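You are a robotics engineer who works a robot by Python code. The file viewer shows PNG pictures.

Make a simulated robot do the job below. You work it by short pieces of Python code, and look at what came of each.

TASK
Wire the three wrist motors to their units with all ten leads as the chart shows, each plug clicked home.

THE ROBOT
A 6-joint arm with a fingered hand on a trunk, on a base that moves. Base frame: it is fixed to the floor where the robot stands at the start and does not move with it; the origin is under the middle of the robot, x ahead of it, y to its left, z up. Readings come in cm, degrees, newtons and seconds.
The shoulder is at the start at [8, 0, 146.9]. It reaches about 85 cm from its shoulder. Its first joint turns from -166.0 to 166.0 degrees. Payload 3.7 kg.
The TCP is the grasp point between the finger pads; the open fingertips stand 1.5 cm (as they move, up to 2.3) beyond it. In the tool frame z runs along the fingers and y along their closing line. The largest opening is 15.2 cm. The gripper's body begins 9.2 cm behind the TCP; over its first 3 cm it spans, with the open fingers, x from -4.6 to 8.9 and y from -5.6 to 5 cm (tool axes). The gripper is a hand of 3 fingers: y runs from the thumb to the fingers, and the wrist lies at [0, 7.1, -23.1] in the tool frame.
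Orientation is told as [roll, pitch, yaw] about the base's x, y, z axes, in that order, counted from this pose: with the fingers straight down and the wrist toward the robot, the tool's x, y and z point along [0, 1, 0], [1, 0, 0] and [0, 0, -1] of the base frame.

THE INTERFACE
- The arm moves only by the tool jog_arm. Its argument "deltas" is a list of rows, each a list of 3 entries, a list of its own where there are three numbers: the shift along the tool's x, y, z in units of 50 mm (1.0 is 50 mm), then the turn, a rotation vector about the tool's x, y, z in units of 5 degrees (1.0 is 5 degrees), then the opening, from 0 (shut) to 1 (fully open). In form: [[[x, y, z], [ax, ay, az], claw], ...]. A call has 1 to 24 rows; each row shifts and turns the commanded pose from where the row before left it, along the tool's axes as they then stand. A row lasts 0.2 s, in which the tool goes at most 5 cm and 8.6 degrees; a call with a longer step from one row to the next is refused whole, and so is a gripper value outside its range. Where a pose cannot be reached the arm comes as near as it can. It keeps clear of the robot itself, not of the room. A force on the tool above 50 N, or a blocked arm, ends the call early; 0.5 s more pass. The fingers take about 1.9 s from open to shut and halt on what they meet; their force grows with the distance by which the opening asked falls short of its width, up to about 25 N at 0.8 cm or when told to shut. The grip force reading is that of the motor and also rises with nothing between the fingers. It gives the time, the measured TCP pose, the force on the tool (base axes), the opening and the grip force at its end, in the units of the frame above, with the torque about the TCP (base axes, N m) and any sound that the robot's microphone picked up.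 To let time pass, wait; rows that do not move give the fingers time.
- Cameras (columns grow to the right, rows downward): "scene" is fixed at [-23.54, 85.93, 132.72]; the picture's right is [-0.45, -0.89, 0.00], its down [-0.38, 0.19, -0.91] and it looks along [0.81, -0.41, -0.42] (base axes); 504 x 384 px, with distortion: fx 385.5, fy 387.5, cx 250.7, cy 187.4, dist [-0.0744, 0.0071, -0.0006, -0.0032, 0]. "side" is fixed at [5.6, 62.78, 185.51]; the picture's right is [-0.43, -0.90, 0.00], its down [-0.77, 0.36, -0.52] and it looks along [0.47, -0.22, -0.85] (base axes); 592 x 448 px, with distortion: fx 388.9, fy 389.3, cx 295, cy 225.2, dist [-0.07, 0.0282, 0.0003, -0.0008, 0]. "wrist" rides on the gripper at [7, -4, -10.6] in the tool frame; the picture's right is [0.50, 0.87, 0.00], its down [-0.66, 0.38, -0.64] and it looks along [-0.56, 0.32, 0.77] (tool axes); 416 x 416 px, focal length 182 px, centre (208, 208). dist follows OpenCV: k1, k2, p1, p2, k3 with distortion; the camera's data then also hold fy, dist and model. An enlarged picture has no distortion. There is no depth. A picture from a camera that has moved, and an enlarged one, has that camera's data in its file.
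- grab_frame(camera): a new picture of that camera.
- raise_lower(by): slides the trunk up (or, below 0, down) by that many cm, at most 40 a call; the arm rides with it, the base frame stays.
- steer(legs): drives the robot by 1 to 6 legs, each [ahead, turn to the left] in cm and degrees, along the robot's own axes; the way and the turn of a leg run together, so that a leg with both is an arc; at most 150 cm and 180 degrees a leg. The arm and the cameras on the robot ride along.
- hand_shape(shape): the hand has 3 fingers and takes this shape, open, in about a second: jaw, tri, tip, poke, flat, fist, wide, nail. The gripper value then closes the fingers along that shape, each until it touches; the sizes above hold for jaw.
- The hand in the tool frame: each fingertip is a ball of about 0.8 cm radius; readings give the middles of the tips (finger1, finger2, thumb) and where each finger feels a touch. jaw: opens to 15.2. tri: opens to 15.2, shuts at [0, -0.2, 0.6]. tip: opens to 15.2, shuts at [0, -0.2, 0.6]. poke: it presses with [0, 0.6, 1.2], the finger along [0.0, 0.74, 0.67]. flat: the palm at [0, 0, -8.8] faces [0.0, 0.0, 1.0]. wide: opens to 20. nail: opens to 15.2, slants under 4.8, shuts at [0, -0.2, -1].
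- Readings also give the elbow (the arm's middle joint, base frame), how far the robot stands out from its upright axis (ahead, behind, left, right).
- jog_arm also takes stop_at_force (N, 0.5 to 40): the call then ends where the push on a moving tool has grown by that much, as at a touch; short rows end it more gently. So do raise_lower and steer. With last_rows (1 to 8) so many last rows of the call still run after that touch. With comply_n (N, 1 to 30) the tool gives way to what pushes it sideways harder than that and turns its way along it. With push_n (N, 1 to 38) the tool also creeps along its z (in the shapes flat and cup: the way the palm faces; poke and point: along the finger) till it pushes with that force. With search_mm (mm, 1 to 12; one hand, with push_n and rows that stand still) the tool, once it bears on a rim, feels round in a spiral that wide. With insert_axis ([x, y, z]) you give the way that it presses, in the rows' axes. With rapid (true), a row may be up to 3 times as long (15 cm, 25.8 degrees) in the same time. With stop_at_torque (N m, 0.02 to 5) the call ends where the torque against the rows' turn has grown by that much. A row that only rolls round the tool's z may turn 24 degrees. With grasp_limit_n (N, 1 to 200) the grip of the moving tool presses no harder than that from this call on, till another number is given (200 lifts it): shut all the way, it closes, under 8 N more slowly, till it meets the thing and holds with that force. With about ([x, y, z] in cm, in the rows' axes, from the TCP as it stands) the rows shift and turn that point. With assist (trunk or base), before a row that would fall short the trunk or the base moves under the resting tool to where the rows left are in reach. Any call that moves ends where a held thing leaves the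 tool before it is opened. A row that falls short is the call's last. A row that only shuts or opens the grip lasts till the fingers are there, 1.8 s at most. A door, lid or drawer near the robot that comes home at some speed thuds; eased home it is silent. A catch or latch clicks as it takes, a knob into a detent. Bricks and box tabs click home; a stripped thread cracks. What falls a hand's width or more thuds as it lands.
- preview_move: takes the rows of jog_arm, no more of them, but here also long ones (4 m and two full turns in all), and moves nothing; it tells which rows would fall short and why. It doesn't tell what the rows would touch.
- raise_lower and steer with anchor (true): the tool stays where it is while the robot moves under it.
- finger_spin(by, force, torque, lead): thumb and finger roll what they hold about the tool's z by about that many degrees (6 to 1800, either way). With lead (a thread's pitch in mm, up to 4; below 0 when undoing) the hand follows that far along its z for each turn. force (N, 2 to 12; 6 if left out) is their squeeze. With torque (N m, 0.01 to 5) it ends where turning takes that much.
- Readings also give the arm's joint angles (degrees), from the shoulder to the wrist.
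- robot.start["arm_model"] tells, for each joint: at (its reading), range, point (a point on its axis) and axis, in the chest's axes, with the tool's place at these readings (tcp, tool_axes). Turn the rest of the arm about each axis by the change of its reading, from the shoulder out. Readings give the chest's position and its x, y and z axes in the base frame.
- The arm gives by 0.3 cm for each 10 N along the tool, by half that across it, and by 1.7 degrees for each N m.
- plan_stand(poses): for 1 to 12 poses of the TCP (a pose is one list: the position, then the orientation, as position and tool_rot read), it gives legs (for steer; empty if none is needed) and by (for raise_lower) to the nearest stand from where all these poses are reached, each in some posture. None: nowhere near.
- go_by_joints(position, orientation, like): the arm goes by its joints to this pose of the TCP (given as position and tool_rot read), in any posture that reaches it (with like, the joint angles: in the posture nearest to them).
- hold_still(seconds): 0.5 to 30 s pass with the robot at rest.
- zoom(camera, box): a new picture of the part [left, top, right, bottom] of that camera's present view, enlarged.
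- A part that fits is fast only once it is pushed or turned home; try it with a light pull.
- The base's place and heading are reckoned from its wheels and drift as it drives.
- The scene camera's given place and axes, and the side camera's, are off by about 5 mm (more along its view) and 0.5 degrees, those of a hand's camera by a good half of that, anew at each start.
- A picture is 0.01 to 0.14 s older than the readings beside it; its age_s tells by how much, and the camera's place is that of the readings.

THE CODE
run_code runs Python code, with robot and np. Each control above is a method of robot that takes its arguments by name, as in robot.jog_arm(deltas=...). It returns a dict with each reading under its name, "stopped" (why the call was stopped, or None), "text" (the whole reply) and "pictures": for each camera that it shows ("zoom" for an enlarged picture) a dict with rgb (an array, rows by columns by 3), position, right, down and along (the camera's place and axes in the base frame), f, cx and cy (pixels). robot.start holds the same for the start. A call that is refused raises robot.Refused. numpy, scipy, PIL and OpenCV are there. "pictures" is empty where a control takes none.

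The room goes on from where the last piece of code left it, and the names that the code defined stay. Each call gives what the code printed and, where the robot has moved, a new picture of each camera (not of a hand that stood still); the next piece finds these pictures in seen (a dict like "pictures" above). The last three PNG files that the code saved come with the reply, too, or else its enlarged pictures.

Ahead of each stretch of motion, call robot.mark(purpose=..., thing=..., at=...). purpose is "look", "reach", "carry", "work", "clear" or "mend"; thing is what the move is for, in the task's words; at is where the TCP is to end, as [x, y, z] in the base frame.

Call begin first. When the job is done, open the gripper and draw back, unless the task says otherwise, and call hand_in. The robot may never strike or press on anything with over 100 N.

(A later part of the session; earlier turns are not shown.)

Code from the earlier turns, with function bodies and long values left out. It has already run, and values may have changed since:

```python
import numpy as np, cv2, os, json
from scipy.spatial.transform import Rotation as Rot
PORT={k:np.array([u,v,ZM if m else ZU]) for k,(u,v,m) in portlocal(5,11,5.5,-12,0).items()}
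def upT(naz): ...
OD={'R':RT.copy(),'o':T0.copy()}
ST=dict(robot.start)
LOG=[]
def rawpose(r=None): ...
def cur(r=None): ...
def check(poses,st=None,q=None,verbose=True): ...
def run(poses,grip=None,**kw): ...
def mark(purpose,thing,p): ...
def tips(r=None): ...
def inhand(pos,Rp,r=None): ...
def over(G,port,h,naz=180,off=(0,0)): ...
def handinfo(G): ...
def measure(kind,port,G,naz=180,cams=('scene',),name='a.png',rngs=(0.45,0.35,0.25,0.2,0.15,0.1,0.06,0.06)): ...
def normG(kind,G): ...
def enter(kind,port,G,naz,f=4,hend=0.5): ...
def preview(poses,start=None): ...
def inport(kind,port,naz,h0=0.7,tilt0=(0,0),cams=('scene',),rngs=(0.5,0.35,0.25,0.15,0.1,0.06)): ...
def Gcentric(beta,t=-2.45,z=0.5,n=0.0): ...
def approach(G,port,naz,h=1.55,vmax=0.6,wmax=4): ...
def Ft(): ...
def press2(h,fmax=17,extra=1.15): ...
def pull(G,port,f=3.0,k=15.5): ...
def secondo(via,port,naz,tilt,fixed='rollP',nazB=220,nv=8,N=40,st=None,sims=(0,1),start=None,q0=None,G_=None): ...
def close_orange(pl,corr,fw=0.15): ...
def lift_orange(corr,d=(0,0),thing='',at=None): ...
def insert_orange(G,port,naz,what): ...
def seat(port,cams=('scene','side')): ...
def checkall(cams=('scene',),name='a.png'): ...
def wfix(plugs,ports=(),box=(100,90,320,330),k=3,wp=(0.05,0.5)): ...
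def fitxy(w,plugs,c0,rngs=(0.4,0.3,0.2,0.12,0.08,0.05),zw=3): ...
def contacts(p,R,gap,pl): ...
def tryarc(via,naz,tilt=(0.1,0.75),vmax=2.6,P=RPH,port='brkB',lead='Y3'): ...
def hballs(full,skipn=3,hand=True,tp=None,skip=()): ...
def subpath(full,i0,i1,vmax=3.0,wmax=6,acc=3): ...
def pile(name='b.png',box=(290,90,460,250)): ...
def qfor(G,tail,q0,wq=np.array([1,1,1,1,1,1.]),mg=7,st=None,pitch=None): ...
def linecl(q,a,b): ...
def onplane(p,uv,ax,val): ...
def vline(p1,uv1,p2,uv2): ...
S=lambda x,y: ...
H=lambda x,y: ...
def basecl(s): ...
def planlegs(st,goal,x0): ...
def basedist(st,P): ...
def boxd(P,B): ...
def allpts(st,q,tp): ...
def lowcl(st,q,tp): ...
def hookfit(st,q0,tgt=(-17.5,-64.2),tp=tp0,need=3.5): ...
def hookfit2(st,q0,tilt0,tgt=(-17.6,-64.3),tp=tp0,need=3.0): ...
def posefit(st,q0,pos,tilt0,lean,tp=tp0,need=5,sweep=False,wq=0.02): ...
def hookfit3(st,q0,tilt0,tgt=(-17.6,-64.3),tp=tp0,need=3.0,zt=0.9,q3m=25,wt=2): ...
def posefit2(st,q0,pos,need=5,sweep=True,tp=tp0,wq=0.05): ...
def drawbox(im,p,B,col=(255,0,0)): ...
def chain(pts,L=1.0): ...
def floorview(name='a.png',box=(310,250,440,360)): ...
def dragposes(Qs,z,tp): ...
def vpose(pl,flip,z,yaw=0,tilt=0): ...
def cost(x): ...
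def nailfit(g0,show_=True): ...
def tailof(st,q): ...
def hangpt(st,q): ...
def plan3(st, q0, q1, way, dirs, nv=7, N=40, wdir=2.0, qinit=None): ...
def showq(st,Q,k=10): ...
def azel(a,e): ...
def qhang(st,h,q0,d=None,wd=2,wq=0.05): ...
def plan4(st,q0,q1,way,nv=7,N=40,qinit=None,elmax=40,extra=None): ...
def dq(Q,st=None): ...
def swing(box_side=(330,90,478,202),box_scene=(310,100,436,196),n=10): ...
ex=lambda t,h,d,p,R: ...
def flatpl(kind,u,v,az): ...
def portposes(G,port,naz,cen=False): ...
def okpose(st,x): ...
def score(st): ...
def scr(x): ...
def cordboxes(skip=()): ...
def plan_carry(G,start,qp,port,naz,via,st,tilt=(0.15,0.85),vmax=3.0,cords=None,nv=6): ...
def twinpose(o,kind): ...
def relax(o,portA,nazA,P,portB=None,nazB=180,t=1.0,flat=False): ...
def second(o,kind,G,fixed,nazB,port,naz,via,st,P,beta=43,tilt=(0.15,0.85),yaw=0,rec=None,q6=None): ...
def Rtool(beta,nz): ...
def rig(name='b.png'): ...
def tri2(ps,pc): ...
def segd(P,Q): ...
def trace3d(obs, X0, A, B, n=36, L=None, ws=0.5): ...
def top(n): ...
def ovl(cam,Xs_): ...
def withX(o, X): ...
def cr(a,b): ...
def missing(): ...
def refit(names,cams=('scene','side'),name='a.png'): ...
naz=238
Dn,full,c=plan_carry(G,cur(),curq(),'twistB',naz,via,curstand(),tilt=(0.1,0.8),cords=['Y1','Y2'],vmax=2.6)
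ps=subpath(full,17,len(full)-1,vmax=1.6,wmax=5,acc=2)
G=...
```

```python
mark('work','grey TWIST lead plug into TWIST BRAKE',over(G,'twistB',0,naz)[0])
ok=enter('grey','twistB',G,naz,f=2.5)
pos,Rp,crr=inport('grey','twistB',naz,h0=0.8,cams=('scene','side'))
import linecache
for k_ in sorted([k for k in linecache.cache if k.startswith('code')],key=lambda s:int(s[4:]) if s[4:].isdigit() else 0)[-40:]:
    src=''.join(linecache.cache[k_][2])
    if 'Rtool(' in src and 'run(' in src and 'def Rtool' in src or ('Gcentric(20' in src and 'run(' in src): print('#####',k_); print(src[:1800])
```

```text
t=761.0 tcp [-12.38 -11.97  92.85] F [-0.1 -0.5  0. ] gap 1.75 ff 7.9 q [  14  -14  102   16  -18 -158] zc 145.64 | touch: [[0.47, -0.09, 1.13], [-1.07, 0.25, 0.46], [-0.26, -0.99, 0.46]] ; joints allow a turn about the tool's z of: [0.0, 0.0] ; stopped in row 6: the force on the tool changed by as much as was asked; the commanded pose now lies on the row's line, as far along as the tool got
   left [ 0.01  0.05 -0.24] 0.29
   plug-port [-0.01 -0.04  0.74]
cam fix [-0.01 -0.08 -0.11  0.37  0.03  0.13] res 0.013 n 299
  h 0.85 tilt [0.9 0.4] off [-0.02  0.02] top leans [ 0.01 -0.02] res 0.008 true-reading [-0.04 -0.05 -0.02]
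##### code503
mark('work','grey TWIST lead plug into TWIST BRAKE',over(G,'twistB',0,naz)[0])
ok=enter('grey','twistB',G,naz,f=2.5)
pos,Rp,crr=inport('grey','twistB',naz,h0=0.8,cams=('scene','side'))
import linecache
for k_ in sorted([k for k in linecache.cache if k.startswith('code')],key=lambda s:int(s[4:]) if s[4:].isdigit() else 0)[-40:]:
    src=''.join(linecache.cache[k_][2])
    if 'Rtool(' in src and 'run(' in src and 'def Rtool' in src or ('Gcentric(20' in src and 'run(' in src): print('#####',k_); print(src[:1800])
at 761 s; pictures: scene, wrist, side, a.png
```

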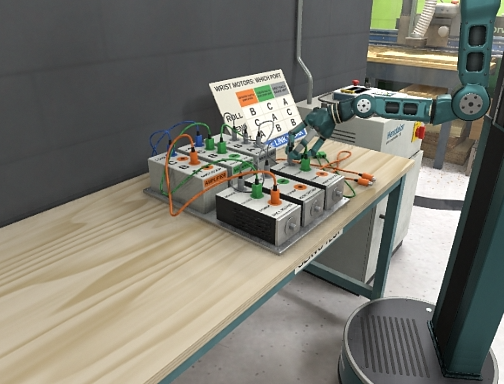

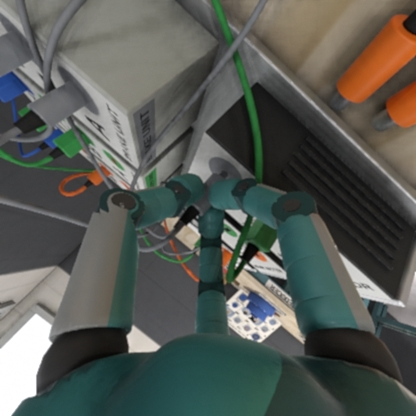

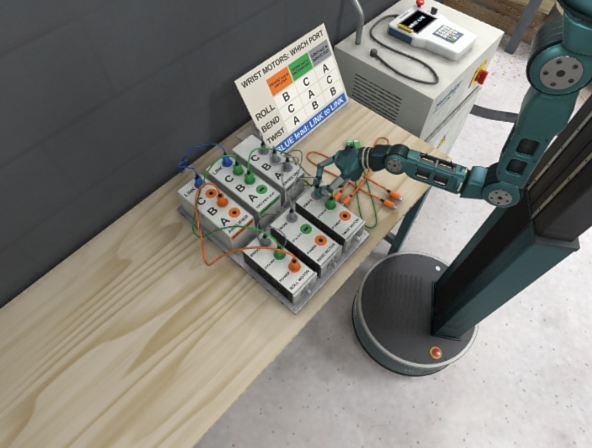

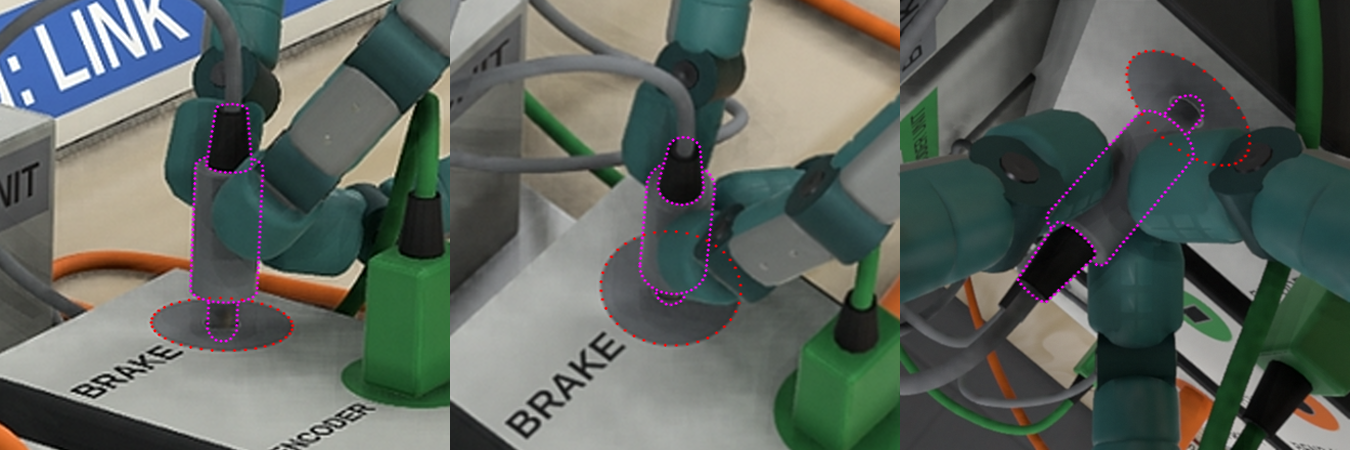

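```python
for i in range(256,264):
    r_=LOG[i]; p_,R_=cur(r_); print(i,r_['time'],(p_-PORT['brkB']).round(2),'beta %.0f'%np.degrees(np.arccos(-R_[2,2])),(np.array(r_['force'])@OD['R']).round(1),r_['finger_gap'],r_['finger_force'],(p_+np.array(r_['fingertips'])@R_.T-PORT['brkB']).round(1).tolist(),[l for l in r_['text'].split('\n') if l.startswith(('touch','stopped','heard'))])
print((tips()-PORT['twistB']).round(2))
```

```text
256 705.2 [-0.81 -0.85  3.12] beta 45 [-0.  -0.9  0.6] 1.56 7.1 [[-1.0, -1.1, 2.6], [-1.1, 0.7, 3.3], [0.8, -1.2, 3.2]] ['touch: [[0.41, -0.09, 1.12], [-1.11, 0.19, 0.54], [-0.3, -1.15, 0.63]]', "stopped in row 6: the force on the tool changed by as much as was asked; the commanded pose now lies on the row's line, as far along as the tool got"]
257 706.7 [-0.81 -0.9   3.03] beta 45 [-1.1 -0.2  0.5] 1.56 9.1 [[-1.0, -1.1, 2.5], [-1.0, 0.7, 3.1], [0.7, -1.2, 3.2]] ['touch: [[0.39, -0.08, 1.13], [-1.1, 0.21, 0.54], [-0.32, -1.09, 0.65]]', "stopped in row 4: the force on the tool changed by as much as was asked; the commanded pose now lies on the row's line, as far along as the tool got"]
258 708.8 [-0.65 -0.81  3.44] beta 20 [-0.2  0.3  1.1] 1.37 6.6 [[-0.7, -0.9, 3.3], [-1.3, 0.5, 3.2], [0.8, -0.7, 3.3]] ['touch: [-, [-1.1, 0.06, 0.57], [-0.37, -1.03, 0.57]]']
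259 710.7 [-0.1  -0.04  3.58] beta 20 [ 0.7 -0.2  0.2] 2.25 0.1 [[-0.7, -1.3, 2.6], [-0.9, 1.7, 3.3], [1.9, 0.1, 3.2]] []
260 712.3 [0.07 0.34 3.66] beta 20 [-0.1 -0.2  0. ] 1.16 13.9 [[-0.4, -0.6, 2.6], [-0.4, 1.6, 3.2], [1.7, 0.6, 3.4]] ['touch: [[0.85, 0.35, 1.05], [-0.67, 0.31, 0.54], [-0.08, -1.04, 0.56]]']
261 713.5 [-0.15 -0.18  3.58] beta 25 [-1.6 -2.7  0.1] 1.13 19.7 [[-0.7, -1.0, 2.5], [-0.6, 1.1, 3.3], [1.5, 0.1, 3.3]] ['touch: [[0.94, 0.28, 1.09], [-0.68, 0.32, 0.53], [-0.06, -1.0, 0.49]]']
262 716.0 [-0.16 -0.31  2.73] beta 26 [-2.9 -1.6 13.4] 1.17 19.7 [[-0.6, -1.0, 1.6], [-0.7, 0.9, 2.5], [1.5, -0.1, 2.5]] ['touch: [[0.87, 0.3, 1.13], [-0.71, 0.21, 0.47], [0.02, -0.99, 0.58]]', 'heard: snap']
263 717.5 [-0.18 -0.24  2.84] beta 25 [ 1.2 -1.6  0.6] 1.17 14.4 [[-0.6, -1.0, 1.7], [-0.7, 1.0, 2.6], [1.5, -0.0, 2.6]] ['touch: [[0.87, 0.3, 0.94], [-0.71, 0.08, 0.47], [-0.08, -1.02, 0.52]]']
[[-0.59 -1.28  2.33]
 [-1.04  0.52  3.2 ]
 [ 1.22 -0.94  3.14]]
at 761 s; pictures: none, as the robot has not moved
```

```python
p,R=cur(); T=tips(); piv=(T[1]+T[2])/2; R2=Rtool(21,naz); dR=Rot.from_matrix(R2@R.T).as_rotvec(); print(np.degrees(dR).round(1))
n=6; ps=[]
for i in range(n):
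    f=(i+1)/n; f=f*f*(3-2*f)*0.5+f*0.5; Q=Rot.from_rotvec(dR*f).as_matrix(); ps.append((piv+Q@(p-piv)+[0,0,-0.04*f],Q@R))
c=check(ps)
if c['m']>2 and preview(ps):
    r=run(ps); print((tips()-PORT['twistB']).round(2))
    pos,Rp,crr=inport('grey','twistB',naz,h0=0.85,cams=('scene','side'))
```

```text
[-19.7  12.2   0.1]
  rows 6 margins [151.  53.  39. 151.  64.  19.] hand 2.5 arm 13.0 maxdq 8 end [   4.   -5.  108.  -13.  -51. -142.]
   preview: every row is in reach
t=762.7 tcp [-12.3  -11.88  93.23] F [ 0.4 -0.   0. ] gap 1.44 ff 3.5 q [   4   -5  108  -14  -51 -141] zc 145.64 | touch: [-, [-0.98, 0.31, 0.69], [-0.25, -1.0, 0.54]] ; joints allow a turn about the tool's z of: [100.0, -20.0]
   left [-0.08 -0.1  -0.05] 0.34
[[-0.72 -1.51  2.7 ]
 [-0.82  0.52  3.12]
 [ 1.   -0.78  3.08]]
cam fix [-0.01 -0.16 -0.17  0.23 -0.1  -0.12] res 0.005 n 198
  h 0.88 tilt [1.1 0.1] off [ 0.   -0.01] top leans [ 0.   -0.02] res 0.010 true-reading [ 0.03 -0.13 -0.13]
at 763 s; pictures: scene, wrist, side, a.png
```

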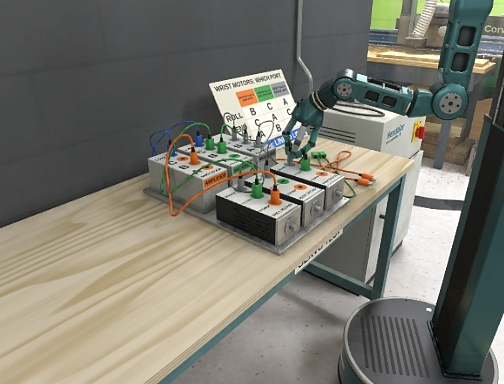

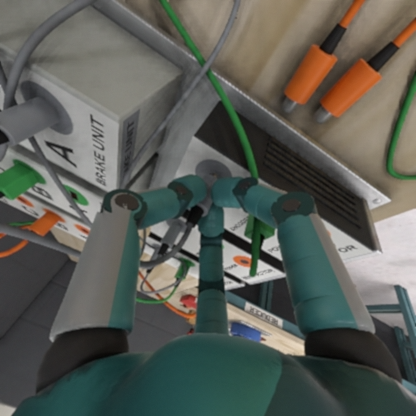

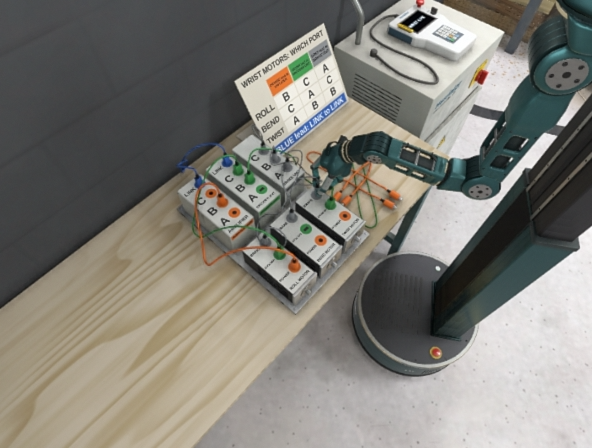

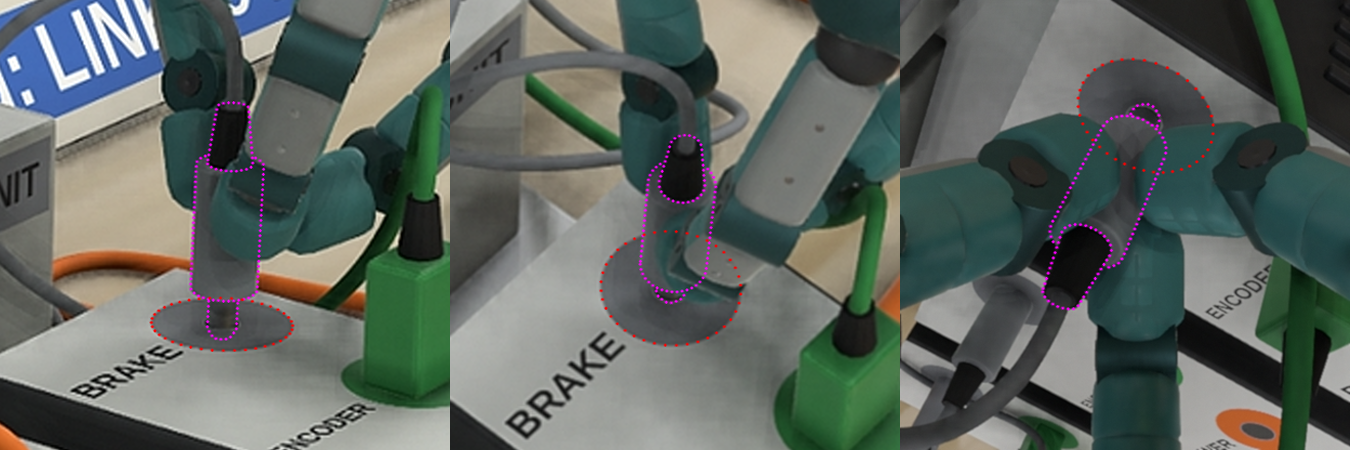

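```python
p,R=cur(); Gc=Gcentric(21,t=-2.4); nn=upT(naz)[:,1]
tg=over(Gc,'twistB',0.82,naz)[0]-np.array([0.03,-0.1,-0.1]); print((tg-p).round(2))
p1=p+[0,0,-0.2]
ps=[(p+[0,0,-0.1],R),(p1,R),(p1,R),(p1+(tg-p1)*0.25,R),(p1+(tg-p1)*0.65,R),(tg,R),(tg,R)]
r=run(ps,grip=np.array([1.2,1.2,1.2,1.9,2.3,2.3,2.3])/15.2); print((tips()-PORT['twistB']).round(2))
pos,Rp,crr=inport('grey','twistB',naz,h0=0.82,cams=('scene','side'))
```

```text
[0.18 0.83 0.44]
t=764.6 tcp [-12.27 -10.98  93.55] F [-0.8  0.4 -0.6] gap 2.44 ff 0.1 q [   3   -4  108  -15  -52 -140] zc 145.64 | joints allow a turn about the tool's z of: [100.0, -20.0]
   left [ 0.15 -0.08  0.12] 0.13
[[-1.19 -1.44  2.19]
 [-1.16  1.98  3.48]
 [ 1.74 -0.01  3.52]]
cam fix [-0.02  0.05 -0.18  0.26  0.1  -0.18] res 0.006 n 241
  h 0.91 tilt [-9.   0.4] off [0.01 0.01] top leans [0.01 0.16] res 0.010 true-reading [-0.01  0.09 -0.13]
at 765 s; pictures: scene, wrist, side, a.png
```

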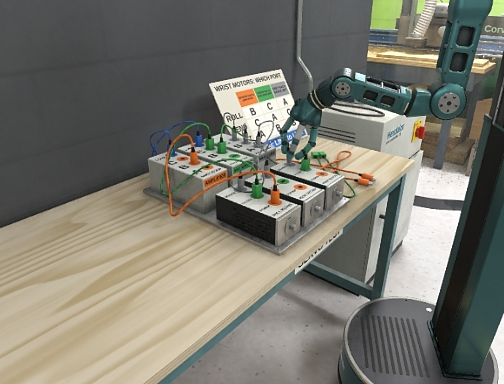

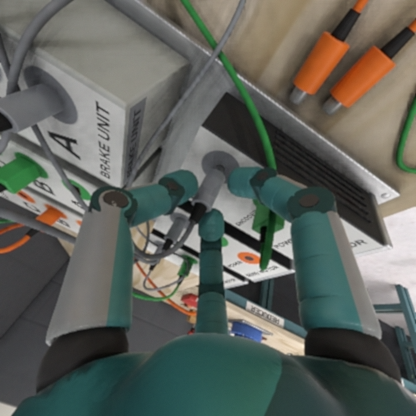

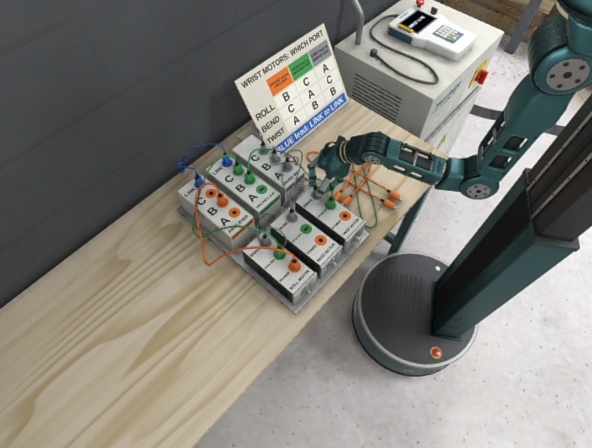

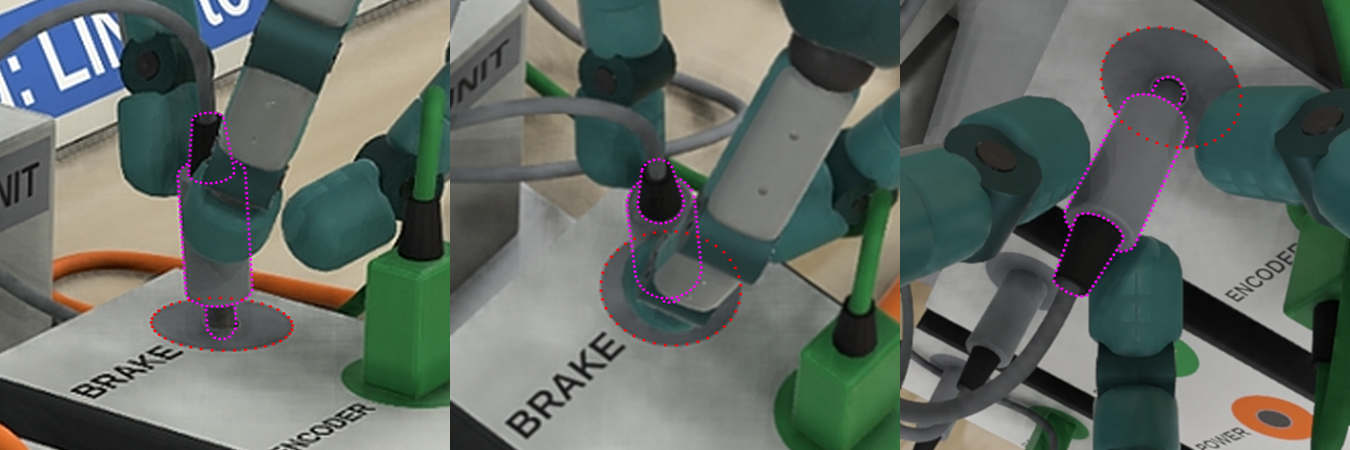

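```python
p,R=cur(); p2=p+[0.25,0.25,0]
r=run([(p2,R)]+[(p2,R)]*4,grip=np.r_[2.3/15.2,[0]*4],grasp_limit_n=20); print((tips()-PORT['twistB']).round(2))
pos,Rp,crr=inport('grey','twistB',naz,h0=0.88,tilt0=(-8,0),cams=('scene','side'))
```

```text
t=766.5 tcp [-12.03 -11.08  93.64] F [-1.5 -4.3 -0.4] gap 1.19 ff 20.3 q [   3   -4  107  -15  -53 -140] zc 145.52 | mean force: [0.37, -1.62, 0.0] ; touch: [[0.42, 0.17, 1.28], [-1.05, 0.26, 0.53], [-0.27, -1.03, 0.59]] ; joints allow a turn about the tool's z of: [100.0, -20.0]
   left [ 0.01  0.35 -0.09] 0.31
[[-0.28 -0.59  3.18]
 [-0.64  1.41  3.52]
 [ 1.56 -0.11  3.39]]
cam fix [-0.08  0.01 -0.22  0.34 -0.03 -0.21] res 0.006 n 243
  h 0.94 tilt [-9.6  3.2] off [0.02 0.01] top leans [0.06 0.17] res 0.008 true-reading [-0.04  0.07 -0.16]
at 766 s; pictures: scene, wrist, side, a.png
```

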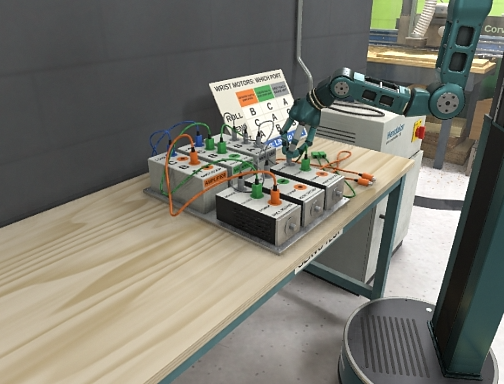

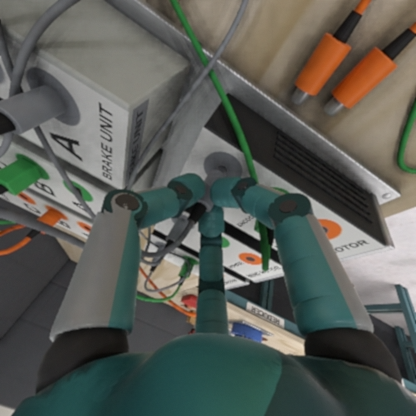

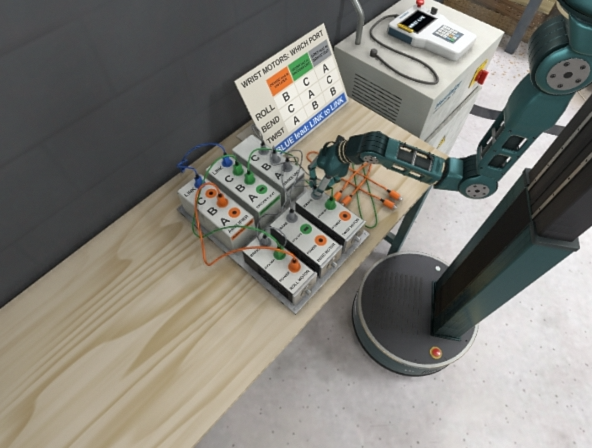

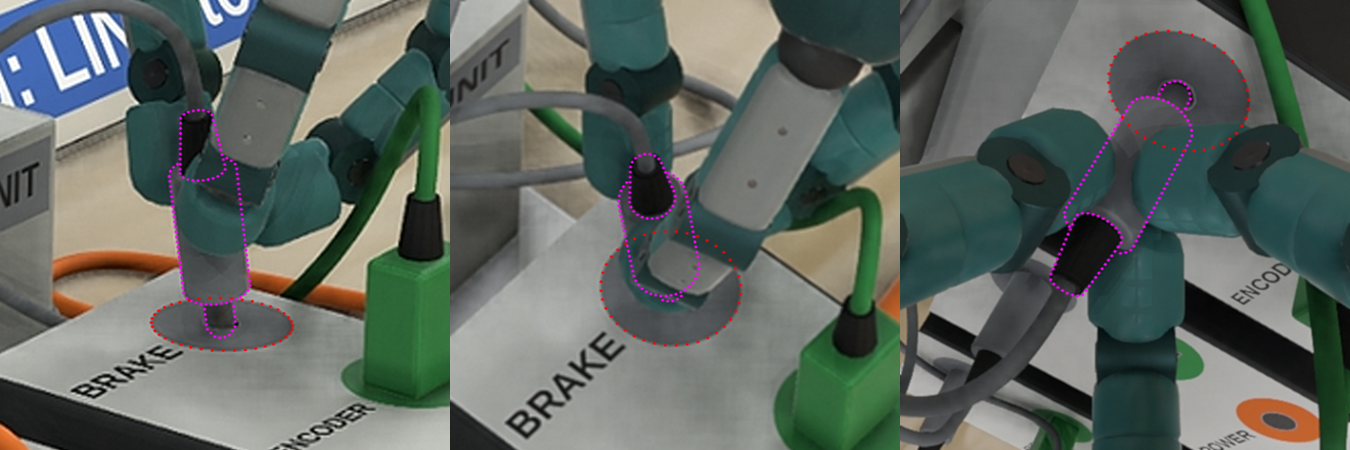

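```python
T=np.array(ST['fingertips']); print(T,np.hypot(T[:,0],T[:,1]).round(2)); print(np.array(LOG[261]['fingertips']),np.array(LOG[262]['fingertips']))
Gm=inhand(pos-crr,Rp); Gm=normG('grey',Gm); handinfo(Gm)
for i in list(range(33,38))+list(range(50,58))+list(range(73,76))+list(range(92,101)):
    r_=LOG[i]; R_=rawpose(r_)[1]; T_=np.array(r_['fingertips']); print(i,r_['time'],'b%.0f'%np.degrees(np.arccos(-R_[2,2])),np.round(r_['force'],1),r_['finger_gap'],r_['finger_force'],np.hypot(T_[:,0],T_[:,1]).round(2),[l[:60] for l in r_['text'].split('\n') if l.startswith(('stopped','heard'))])
```

```text
[[ 0.67  0.32  0.34]
 [-1.34  0.73  0.55]
 [ 0.13 -1.5   0.64]] [0.74 1.53 1.51]
[[ 1.13  0.68  0.6 ]
 [-1.07  0.56  0.67]
 [-0.07 -1.54  0.62]] [[ 1.05  0.64  0.63]
 [-1.08  0.61  0.55]
 [-0.07 -1.54  0.62]]
  tips in plug frame [[0.14, 1.14, -1.92], [-1.23, -0.26, -2.56], [1.43, -0.22, -2.31]] beta 31
33 86.9 b36 [ 0.1  0.3 -0.6] 1.89 10.8 [0.73 1.44 1.54] []
34 89.3 b35 [-0.2 -0.3 -0.6] 1.9 11.3 [0.74 1.5  1.54] ['stopped in row 10: the force on the tool changed by as much ']
35 91.0 b33 [-1.8  0.6  4.9] 1.91 13.6 [0.65 1.5  1.55] []
36 92.7 b33 [-3.7  0.6 12.7] 2.01 15.5 [0.65 1.5  1.55] ['heard: snap']
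37 94.2 b33 [ 0.4 -0.2 -8.4] 1.85 11.2 [0.58 1.48 1.5 ] []
50 123.7 b31 [-0.2  0.3 -0.6] 1.62 6.2 [0.64 1.67 1.48] []
51 125.4 b32 [-0.9  0.5  3. ] 1.69 12.6 [0.43 1.49 1.48] []
52 127.5 b32 [-2.8  0.3  4. ] 1.0 5.4 [0.55 1.12 1.22] []
53 130.2 b3 [-0.5  0.  -0.6] 3.69 0.0 [2.76 2.65 2.65] []
54 132.4 b3 [ 0.2  0.6 -1.3] 1.89 13.7 [1.16 1.18 1.48] []
55 133.9 b19 [-0.2 -0.4 -0.5] 1.76 13.8 [1.04 1.18 1.48] []
56 135.6 b17 [-0.5  0.3  3.4] 1.8 13.8 [1.06 1.18 1.48] []
57 137.9 b17 [-2.8  0.9 10. ] 1.92 21.8 [0.99 1.18 1.56] ['heard: snap']
73 173.7 b35 [-5.   2.2  0.5] 1.14 20.2 [0.9  1.32 1.38] []
74 175.2 b35 [-4.3  1.1  3.9] 1.03 20.0 [0.64 1.38 1.38] []
75 177.1 b36 [-1.7 -1.2 11. ] 1.06 20.0 [0.64 1.37 1.38] ['heard: snap']
92 210.2 b55 [-0.2  0.7 -0.4] 1.69 4.9 [0.7  1.56 1.63] []
93 215.5 b40 [-0.4  0.5 -0.3] 1.27 3.0 [0.84 1.48 1.63] []
94 217.0 b35 [ 0.5 -0.1 -0.6] 1.29 3.5 [0.84 1.52 1.63] []
95 218.8 b35 [-0.2  0.3 -0.4] 1.32 2.9 [0.84 1.52 1.63] ['stopped in row 6: the force on the tool changed by as much a']
96 221.1 b36 [-3.5  2.1  7.1] 1.09 17.8 [0.12 1.11 1.26] []
97 223.0 b11 [-0.2  1.5 -0.5] 3.42 0.1 [2.51 2.41 2.51] []
98 228.0 b11 [ 0.1  1.  -0.3] 1.33 17.0 [1.42 1.61 1.61] []
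99 229.9 b16 [-2.  -0.2  8.3] 1.34 20.0 [1.19 1.38 1.32] []
100 230.7 b16 [-0.8 -0.9 12.8] 1.34 19.5 [1.19 1.38 1.32] ['heard: snap']
at 766 s; pictures: none, as the robot has not moved
```

```python
p,R=cur(); d=np.array([0.33,0.18,0.0])
ps=[(p,R),(p+d*0.5,R),(p+d,R)]
r=run(ps,grip=np.array([2.2,2.2,2.2])/15.2); T=tips()-PORT['twistB']; print(T.round(2),T.mean(0).round(2))
pos,Rp,crr=inport('grey','twistB',naz,h0=0.9,tilt0=(-9,2),cams=('scene','side'))
ax=pos-Rp[:,2]*2.3-PORT['twistB']; print('axis at grip',ax.round(2),'centre-axis',(T.mean(0)+crr-ax).round(2))
```

```text
t=767.9 tcp [-11.78 -10.6   93.68] F [0.2 0.5 0.5] gap 2.23 ff 0.2 q [   2   -3  107  -15  -52 -139] zc 145.6 | joints allow a turn about the tool's z of: [100.0, -20.0]
   left [ 0.07 -0.3  -0.04] 0.39
[[-0.74 -0.98  2.5 ]
 [-0.65  2.31  3.56]
 [ 2.19  0.52  3.63]] [0.27 0.62 3.23]
cam fix [ 0.03 -0.14 -0.29  0.25  0.05 -0.09] res 0.005 n 251
  h 0.99 tilt [-13.6   5.2] off [0.03 0.01] top leans [0.09 0.23] res 0.010 true-reading [ 0.04 -0.1  -0.25]
axis at grip [0.33 0.78 3.18] centre-axis [-0.02 -0.26 -0.2 ]
at 768 s; pictures: scene, wrist, side, a.png
```

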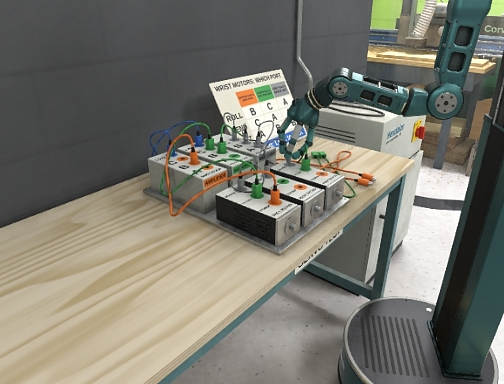

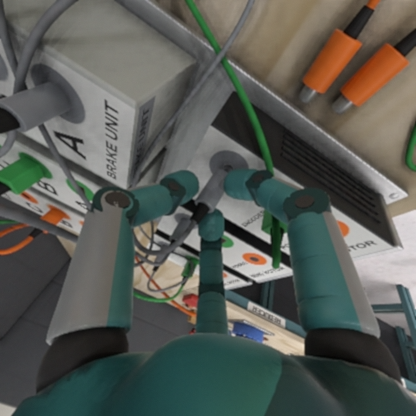

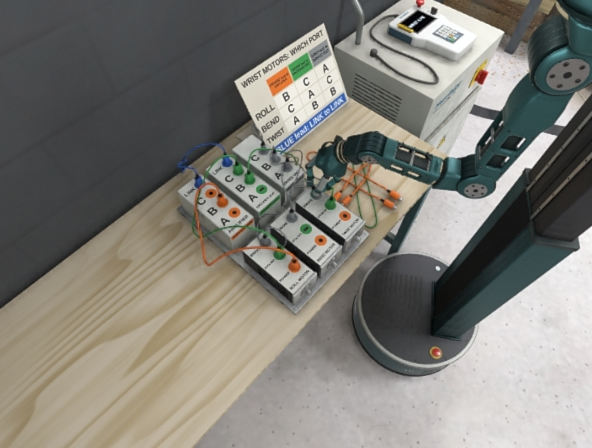

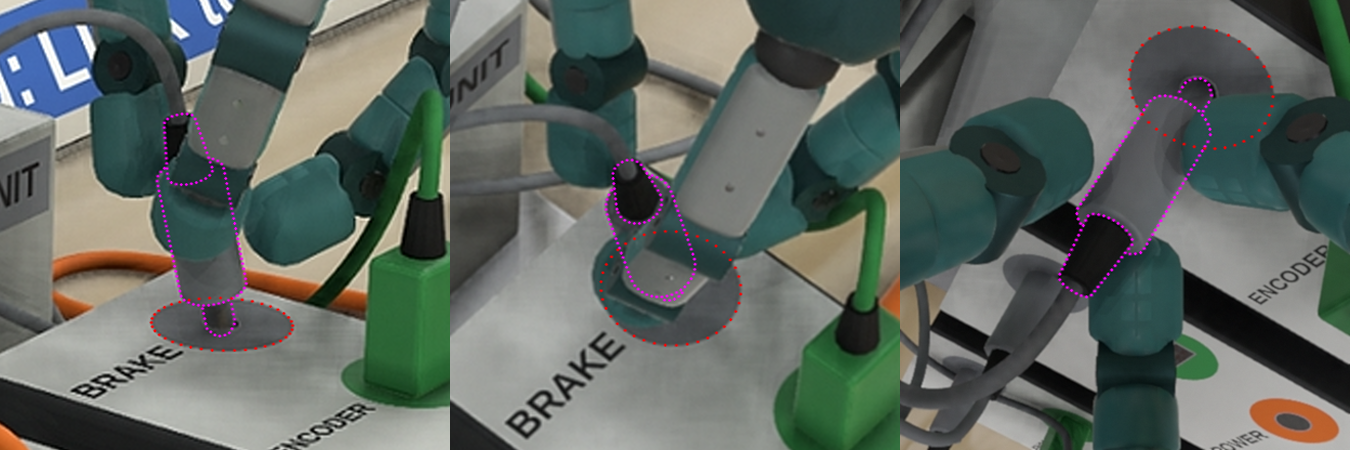

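```python
p,R=cur(); cen=tips().mean(0); lean=-Rp[:,2]; axr=np.cross([0,0,1.],lean); axr/=np.linalg.norm(axr)
ps=[]
for f in(0.3,0.7,1.0):
    Q=Rot.from_rotvec(axr*np.radians(11)*f).as_matrix(); ps.append((cen+Q@(p-cen)+np.array([-0.02,0.08,-0.05])*f,Q@R))
print([np.degrees(np.arccos(-x[1][2,2])).round(1) for x in ps]); c=check(ps)
r=run(ps,grip=np.array([2.2,2.2,2.2])/15.2); T=tips()-PORT['twistB']; print(T.round(2),T.mean(0).round(2))
pos,Rp,crr=inport('grey','twistB',naz,h0=0.98,tilt0=(-13,5),cams=('scene','side'))
L=(tips()+crr-pos)@Rp; print('tips in plug frame',L.round(2),'dist to axis',np.hypot(L[:,0],L[:,1]).round(2))
```

```text
[np.float64(17.9), np.float64(13.6), np.float64(10.5)]
  rows 3 margins [161.  65.  41. 142.  51.  32.] hand 2.9 arm 13.2 maxdq 5 end [  -3.    3.  104.  -22.  -64. -140.]
t=768.7 tcp [-11.55 -10.42  93.74] F [0.3 0.3 0.2] gap 2.23 ff 0.0 q [  -3    3  104  -22  -64 -140] zc 145.6 | joints allow a turn about the tool's z of: [80.0, -20.0]
   left [-0.2   0.01 -0.08] 0.14
[[-0.59 -1.01  2.89]
 [-0.45  2.41  3.34]
 [ 2.4   0.65  3.54]] [0.45 0.68 3.26]
cam fix [-0.04 -0.22 -0.29  0.41  0.15 -0.17] res 0.007 n 220
  h 1.00 tilt [-16.2   4.8] off [0.03 0.  ] top leans [0.08 0.28] res 0.009 true-reading [-0.04 -0.15 -0.22]
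tips in plug frame [[ 0.24  2.02 -1.18]
 [-1.37 -0.69 -2.57]
 [ 1.98 -0.68 -2.51]] dist to axis [2.04 1.54 2.09]
at 769 s; pictures: scene, wrist, side, a.png
```

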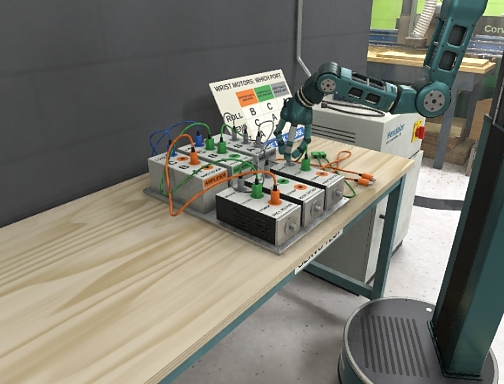

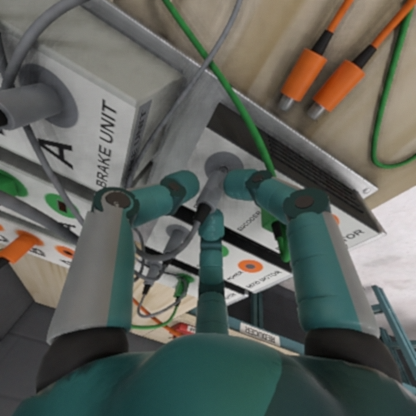

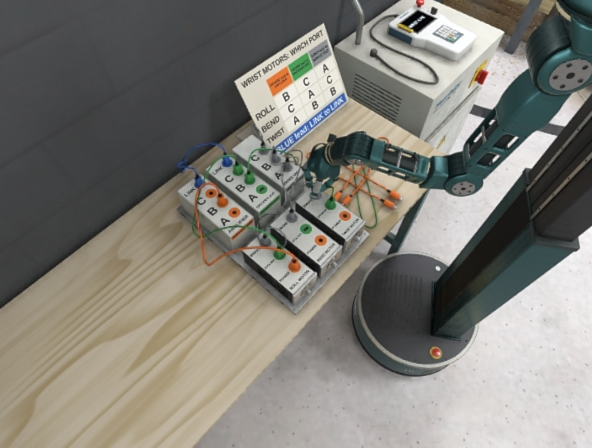

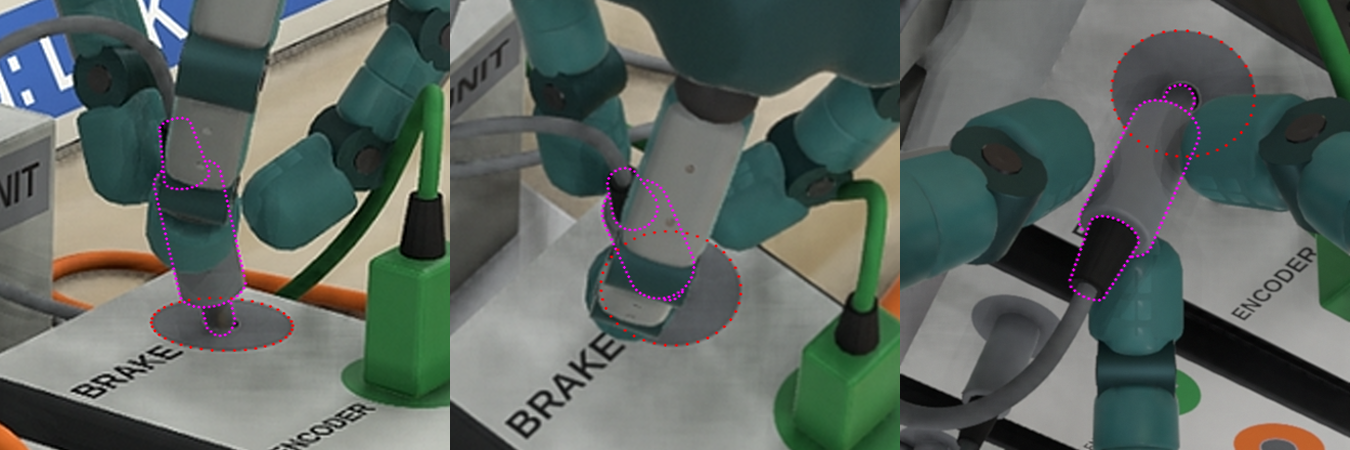

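```python
p,R=cur()
r=run([(p,R)]*5,grip=np.array([1.8,1.4,1.0,0.7,0.7])/15.2,grasp_limit_n=20); T=np.array(ST['fingertips']); print(np.hypot(T[:,0],T[:,1]).round(2))
pos,Rp,crr=inport('grey','twistB',naz,h0=0.98,tilt0=(-12,5),cams=('scene','side'))
L=(tips()+crr-pos)@Rp; print('tips in plug frame',L.round(2),'dist to axis',np.hypot(L[:,0],L[:,1]).round(2))
```

```text
t=770.1 tcp [-11.6  -10.57  93.74] F [-0.6 -2.   0.1] gap 1.76 ff 14.5 q [  -3    3  104  -22  -64 -140] zc 145.6 | mean force: [-0.06, -0.81, -0.05] ; touch: [[0.48, 0.21, 0.8], [-0.94, 0.34, 0.42], [-0.27, -1.01, 0.51]] ; joints allow a turn about the tool's z of: [80.0, -20.0]
   left [0.04 0.14 0.  ] 0.1
[0.98 1.48 1.49]
cam fix [-0.05 -0.18 -0.19  0.41  0.11 -0.13] res 0.006 n 230
  h 1.06 tilt [-13.7   6.2] off [ 0.03 -0.  ] top leans [0.11 0.24] res 0.008 true-reading [-0.05 -0.1  -0.13]
tips in plug frame [[ 0.25  1.25 -1.91]
 [-1.01 -0.4  -2.6 ]
 [ 1.54 -0.34 -2.53]] dist to axis [1.27 1.08 1.58]
at 770 s; pictures: scene, wrist, side, a.png
```

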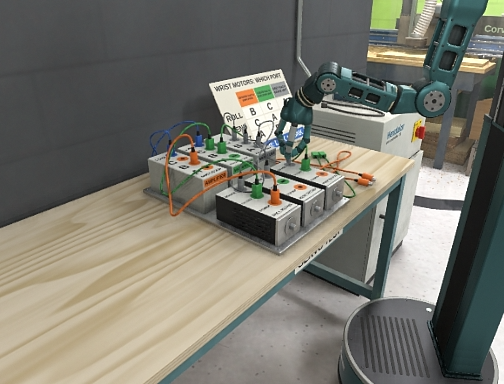

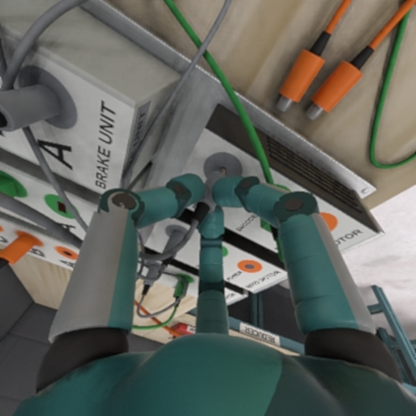

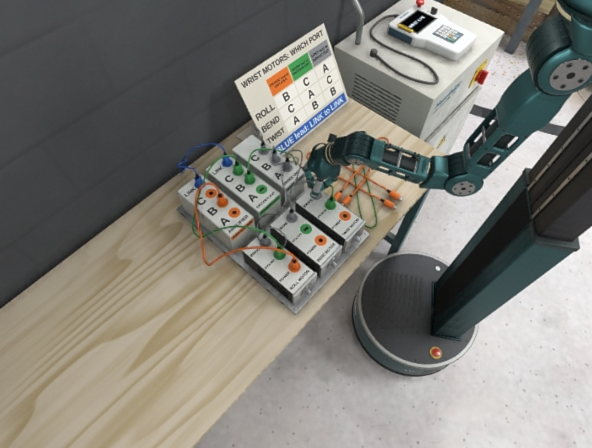

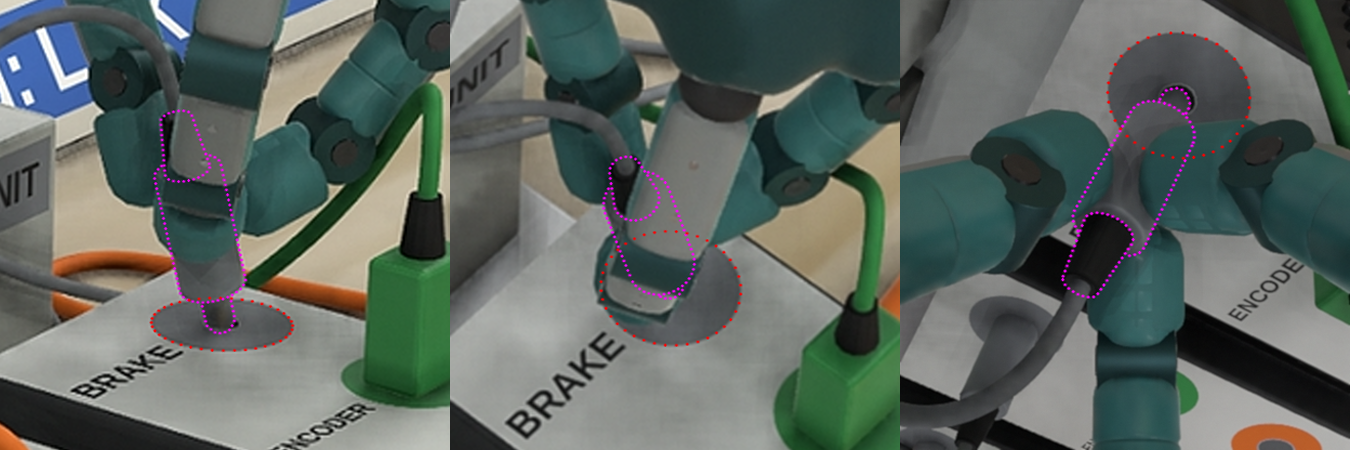

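```python
G=normG('grey',inhand(pos-crr,Rp)); handinfo(G)
p,R=cur(); tip=pos-crr+Rp[:,2]*1.05; lean=-Rp[:,2]; axr=np.cross(lean,[0,0,1.]); an=np.arcsin(np.linalg.norm(axr)); axr/=np.linalg.norm(axr); print(np.degrees(an))
ps=[]
for f in(0.15,0.4,0.7,0.92,1.0):
    Q=Rot.from_rotvec(axr*an*f).as_matrix(); ps.append((tip+Q@(p-tip)+np.array([-0.03,-0.1,-0.08])*f,Q@R))
c=check(ps); r=run(ps,stop_at_force=4); T=np.array(ST['fingertips']); print(np.hypot(T[:,0],T[:,1]).round(2))
pos,Rp,crr=inport('grey','twistB',naz,h0=0.98,tilt0=(-1,0),cams=('scene','side'))
```

```text
tips in plug frame [[0.25, 1.25, -1.91], [-1.01, -0.39, -2.6], [1.54, -0.34, -2.53]] beta 25
15.013281245400627
  rows 5 margins [159.  60.  39. 143.  53.  32.] hand 2.8 arm 13.2 maxdq 5 end [   5.   -6.  108.  -12.  -46. -140.]
t=771.7 tcp [-12.12 -11.41  93.65] F [-0.3 -1.3  0. ] gap 1.75 ff 14.2 q [   5   -6  108  -12  -47 -140] zc 145.6 | touch: [[0.54, 0.34, 0.79], [-1.03, 0.3, 0.5], [-0.31, -1.06, 0.44]] ; joints allow a turn about the tool's z of: [100.0, -10.0]
   left [ 0.09 -0.15 -0.01] 0.21
[0.98 1.53 1.49]
cam fix [-0.06 -0.01 -0.16  0.24  0.02 -0.21] res 0.005 n 258
  h 0.98 tilt [ 0.1 -0.1] off [ 0.01 -0.02] top leans [-0. -0.] res 0.008 true-reading [-0.03  0.03 -0.12]
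at 772 s; pictures: scene, wrist, side, a.png
```

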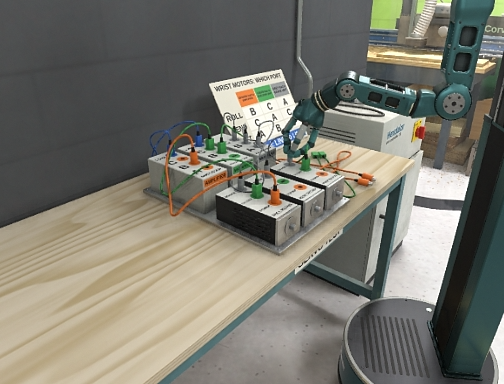

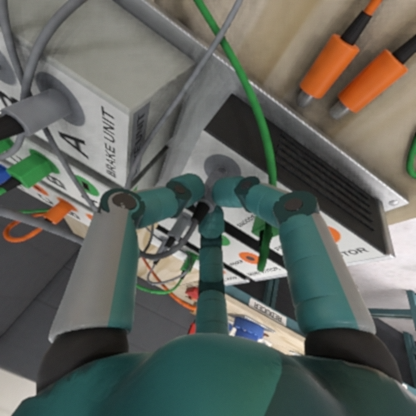

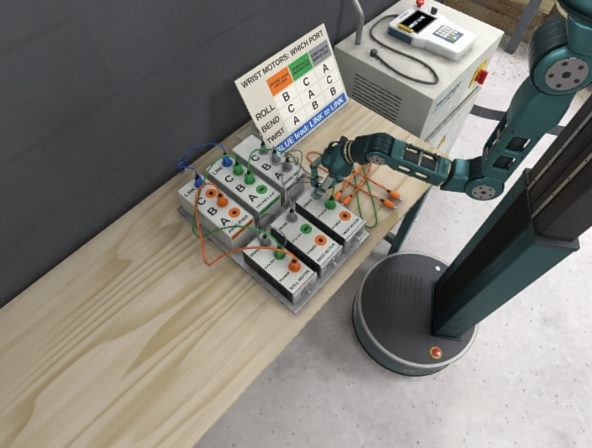

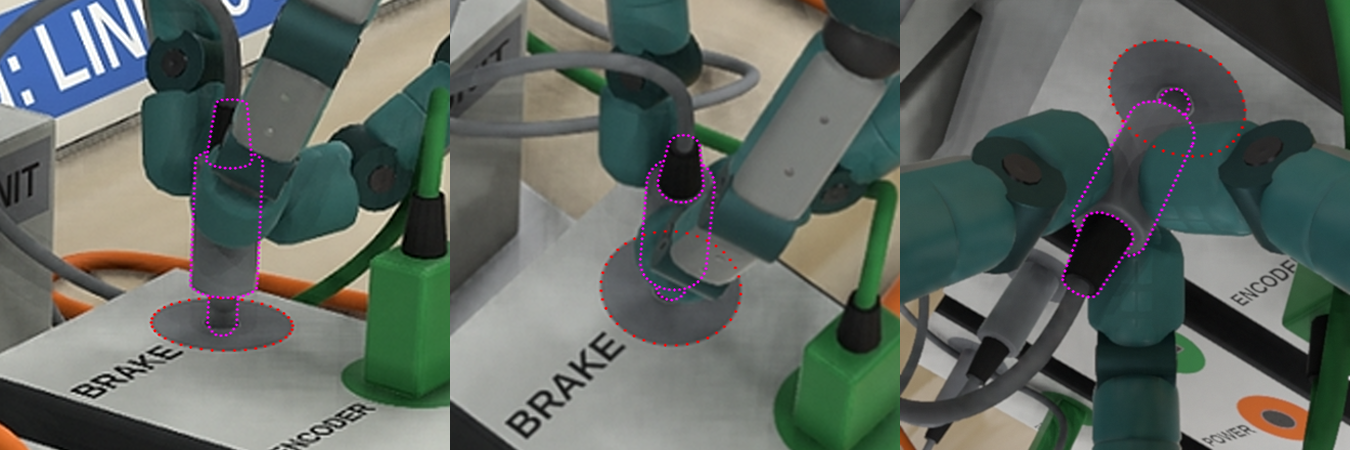

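```python
ok=press2(0.98); T=np.array(ST['fingertips']); print(ok,np.hypot(T[:,0],T[:,1]).round(2))
pos,Rp,crr=inport('grey','twistB',naz,h0=0.05 if ok else 0.6,cams=('scene','side'))
```

```text
t=774.4 tcp [-12.3  -11.64  92.38] F [-4.1 -2.6 15.4] gap 1.78 ff 19.7 q [   5   -6  105  -12  -43 -139] zc 145.69 | touch: [[0.32, 0.15, 1.03], [-0.92, 0.22, 0.54], [-0.2, -0.99, 0.53]] ; joints allow a turn about the tool's z of: [120.0, -10.0] ; heard: snap
   left [ 0.17  0.16 -0.86] 0.56
True [0.72 1.52 1.4 ]
cam fix [-0.05 -0.17 -0.13  0.43  0.12 -0.09] res 0.008 n 199
  h 0.01 tilt [1.2 0.4] off [ 0.   -0.02] top leans [ 0.01 -0.02] res 0.006 true-reading [-0.05 -0.11 -0.05]
at 774 s; pictures: scene, wrist, side, a.png
```

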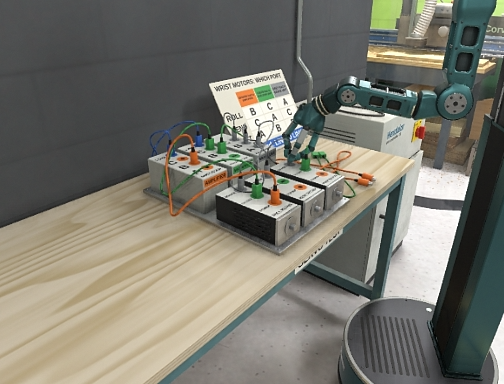

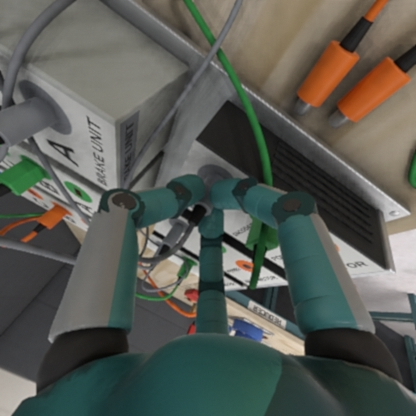

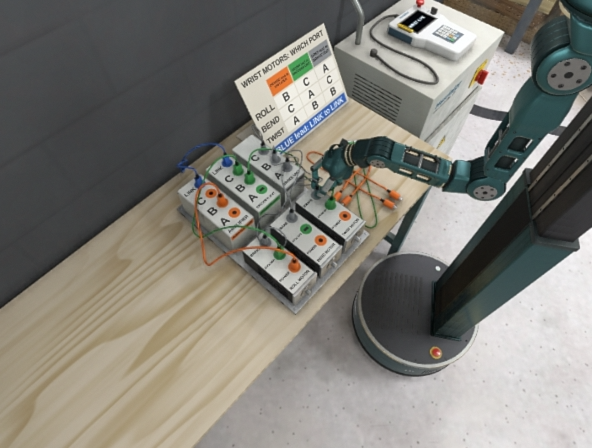

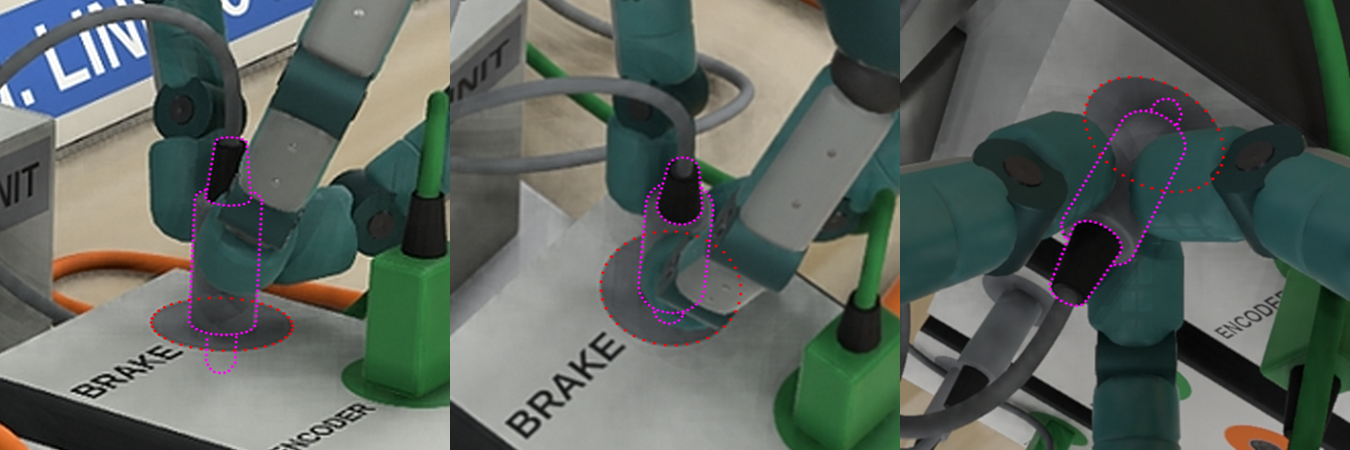

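```python
mark('work','grey plug at TWIST BRAKE: light check pull',cur()[0]+[0,0,0.2])
r=pull(G,'twistB',f=3,k=13.5)
pos,Rp,crr=inport('grey','twistB',naz,h0=0.05,cams=('scene','side'))
```

```text
t=776.1 tcp [-12.15 -11.61  92.59] F [-0.2 -1.6 -1.5] gap 1.54 ff 13.9 q [   5   -7  106  -12  -45 -140] zc 145.61 | touch: [[0.17, 0.09, 0.78], [-0.96, 0.31, 0.54], [-0.32, -1.08, 0.52]] ; joints allow a turn about the tool's z of: [110.0, -10.0]
   left [-0.31 -0.13  1.15] 0.98
   pull 1.5 N, hand rose 0.21 of 1.36
cam fix [ 0.06 -0.01 -0.22  0.28  0.13 -0.1 ] res 0.006 n 197
  h -0.00 tilt [-0.4  0.2] off [ 0.   -0.01] top leans [0.   0.01] res 0.008 true-reading [ 0.06  0.03 -0.16]
at 776 s; pictures: scene, wrist, side, a.png
```

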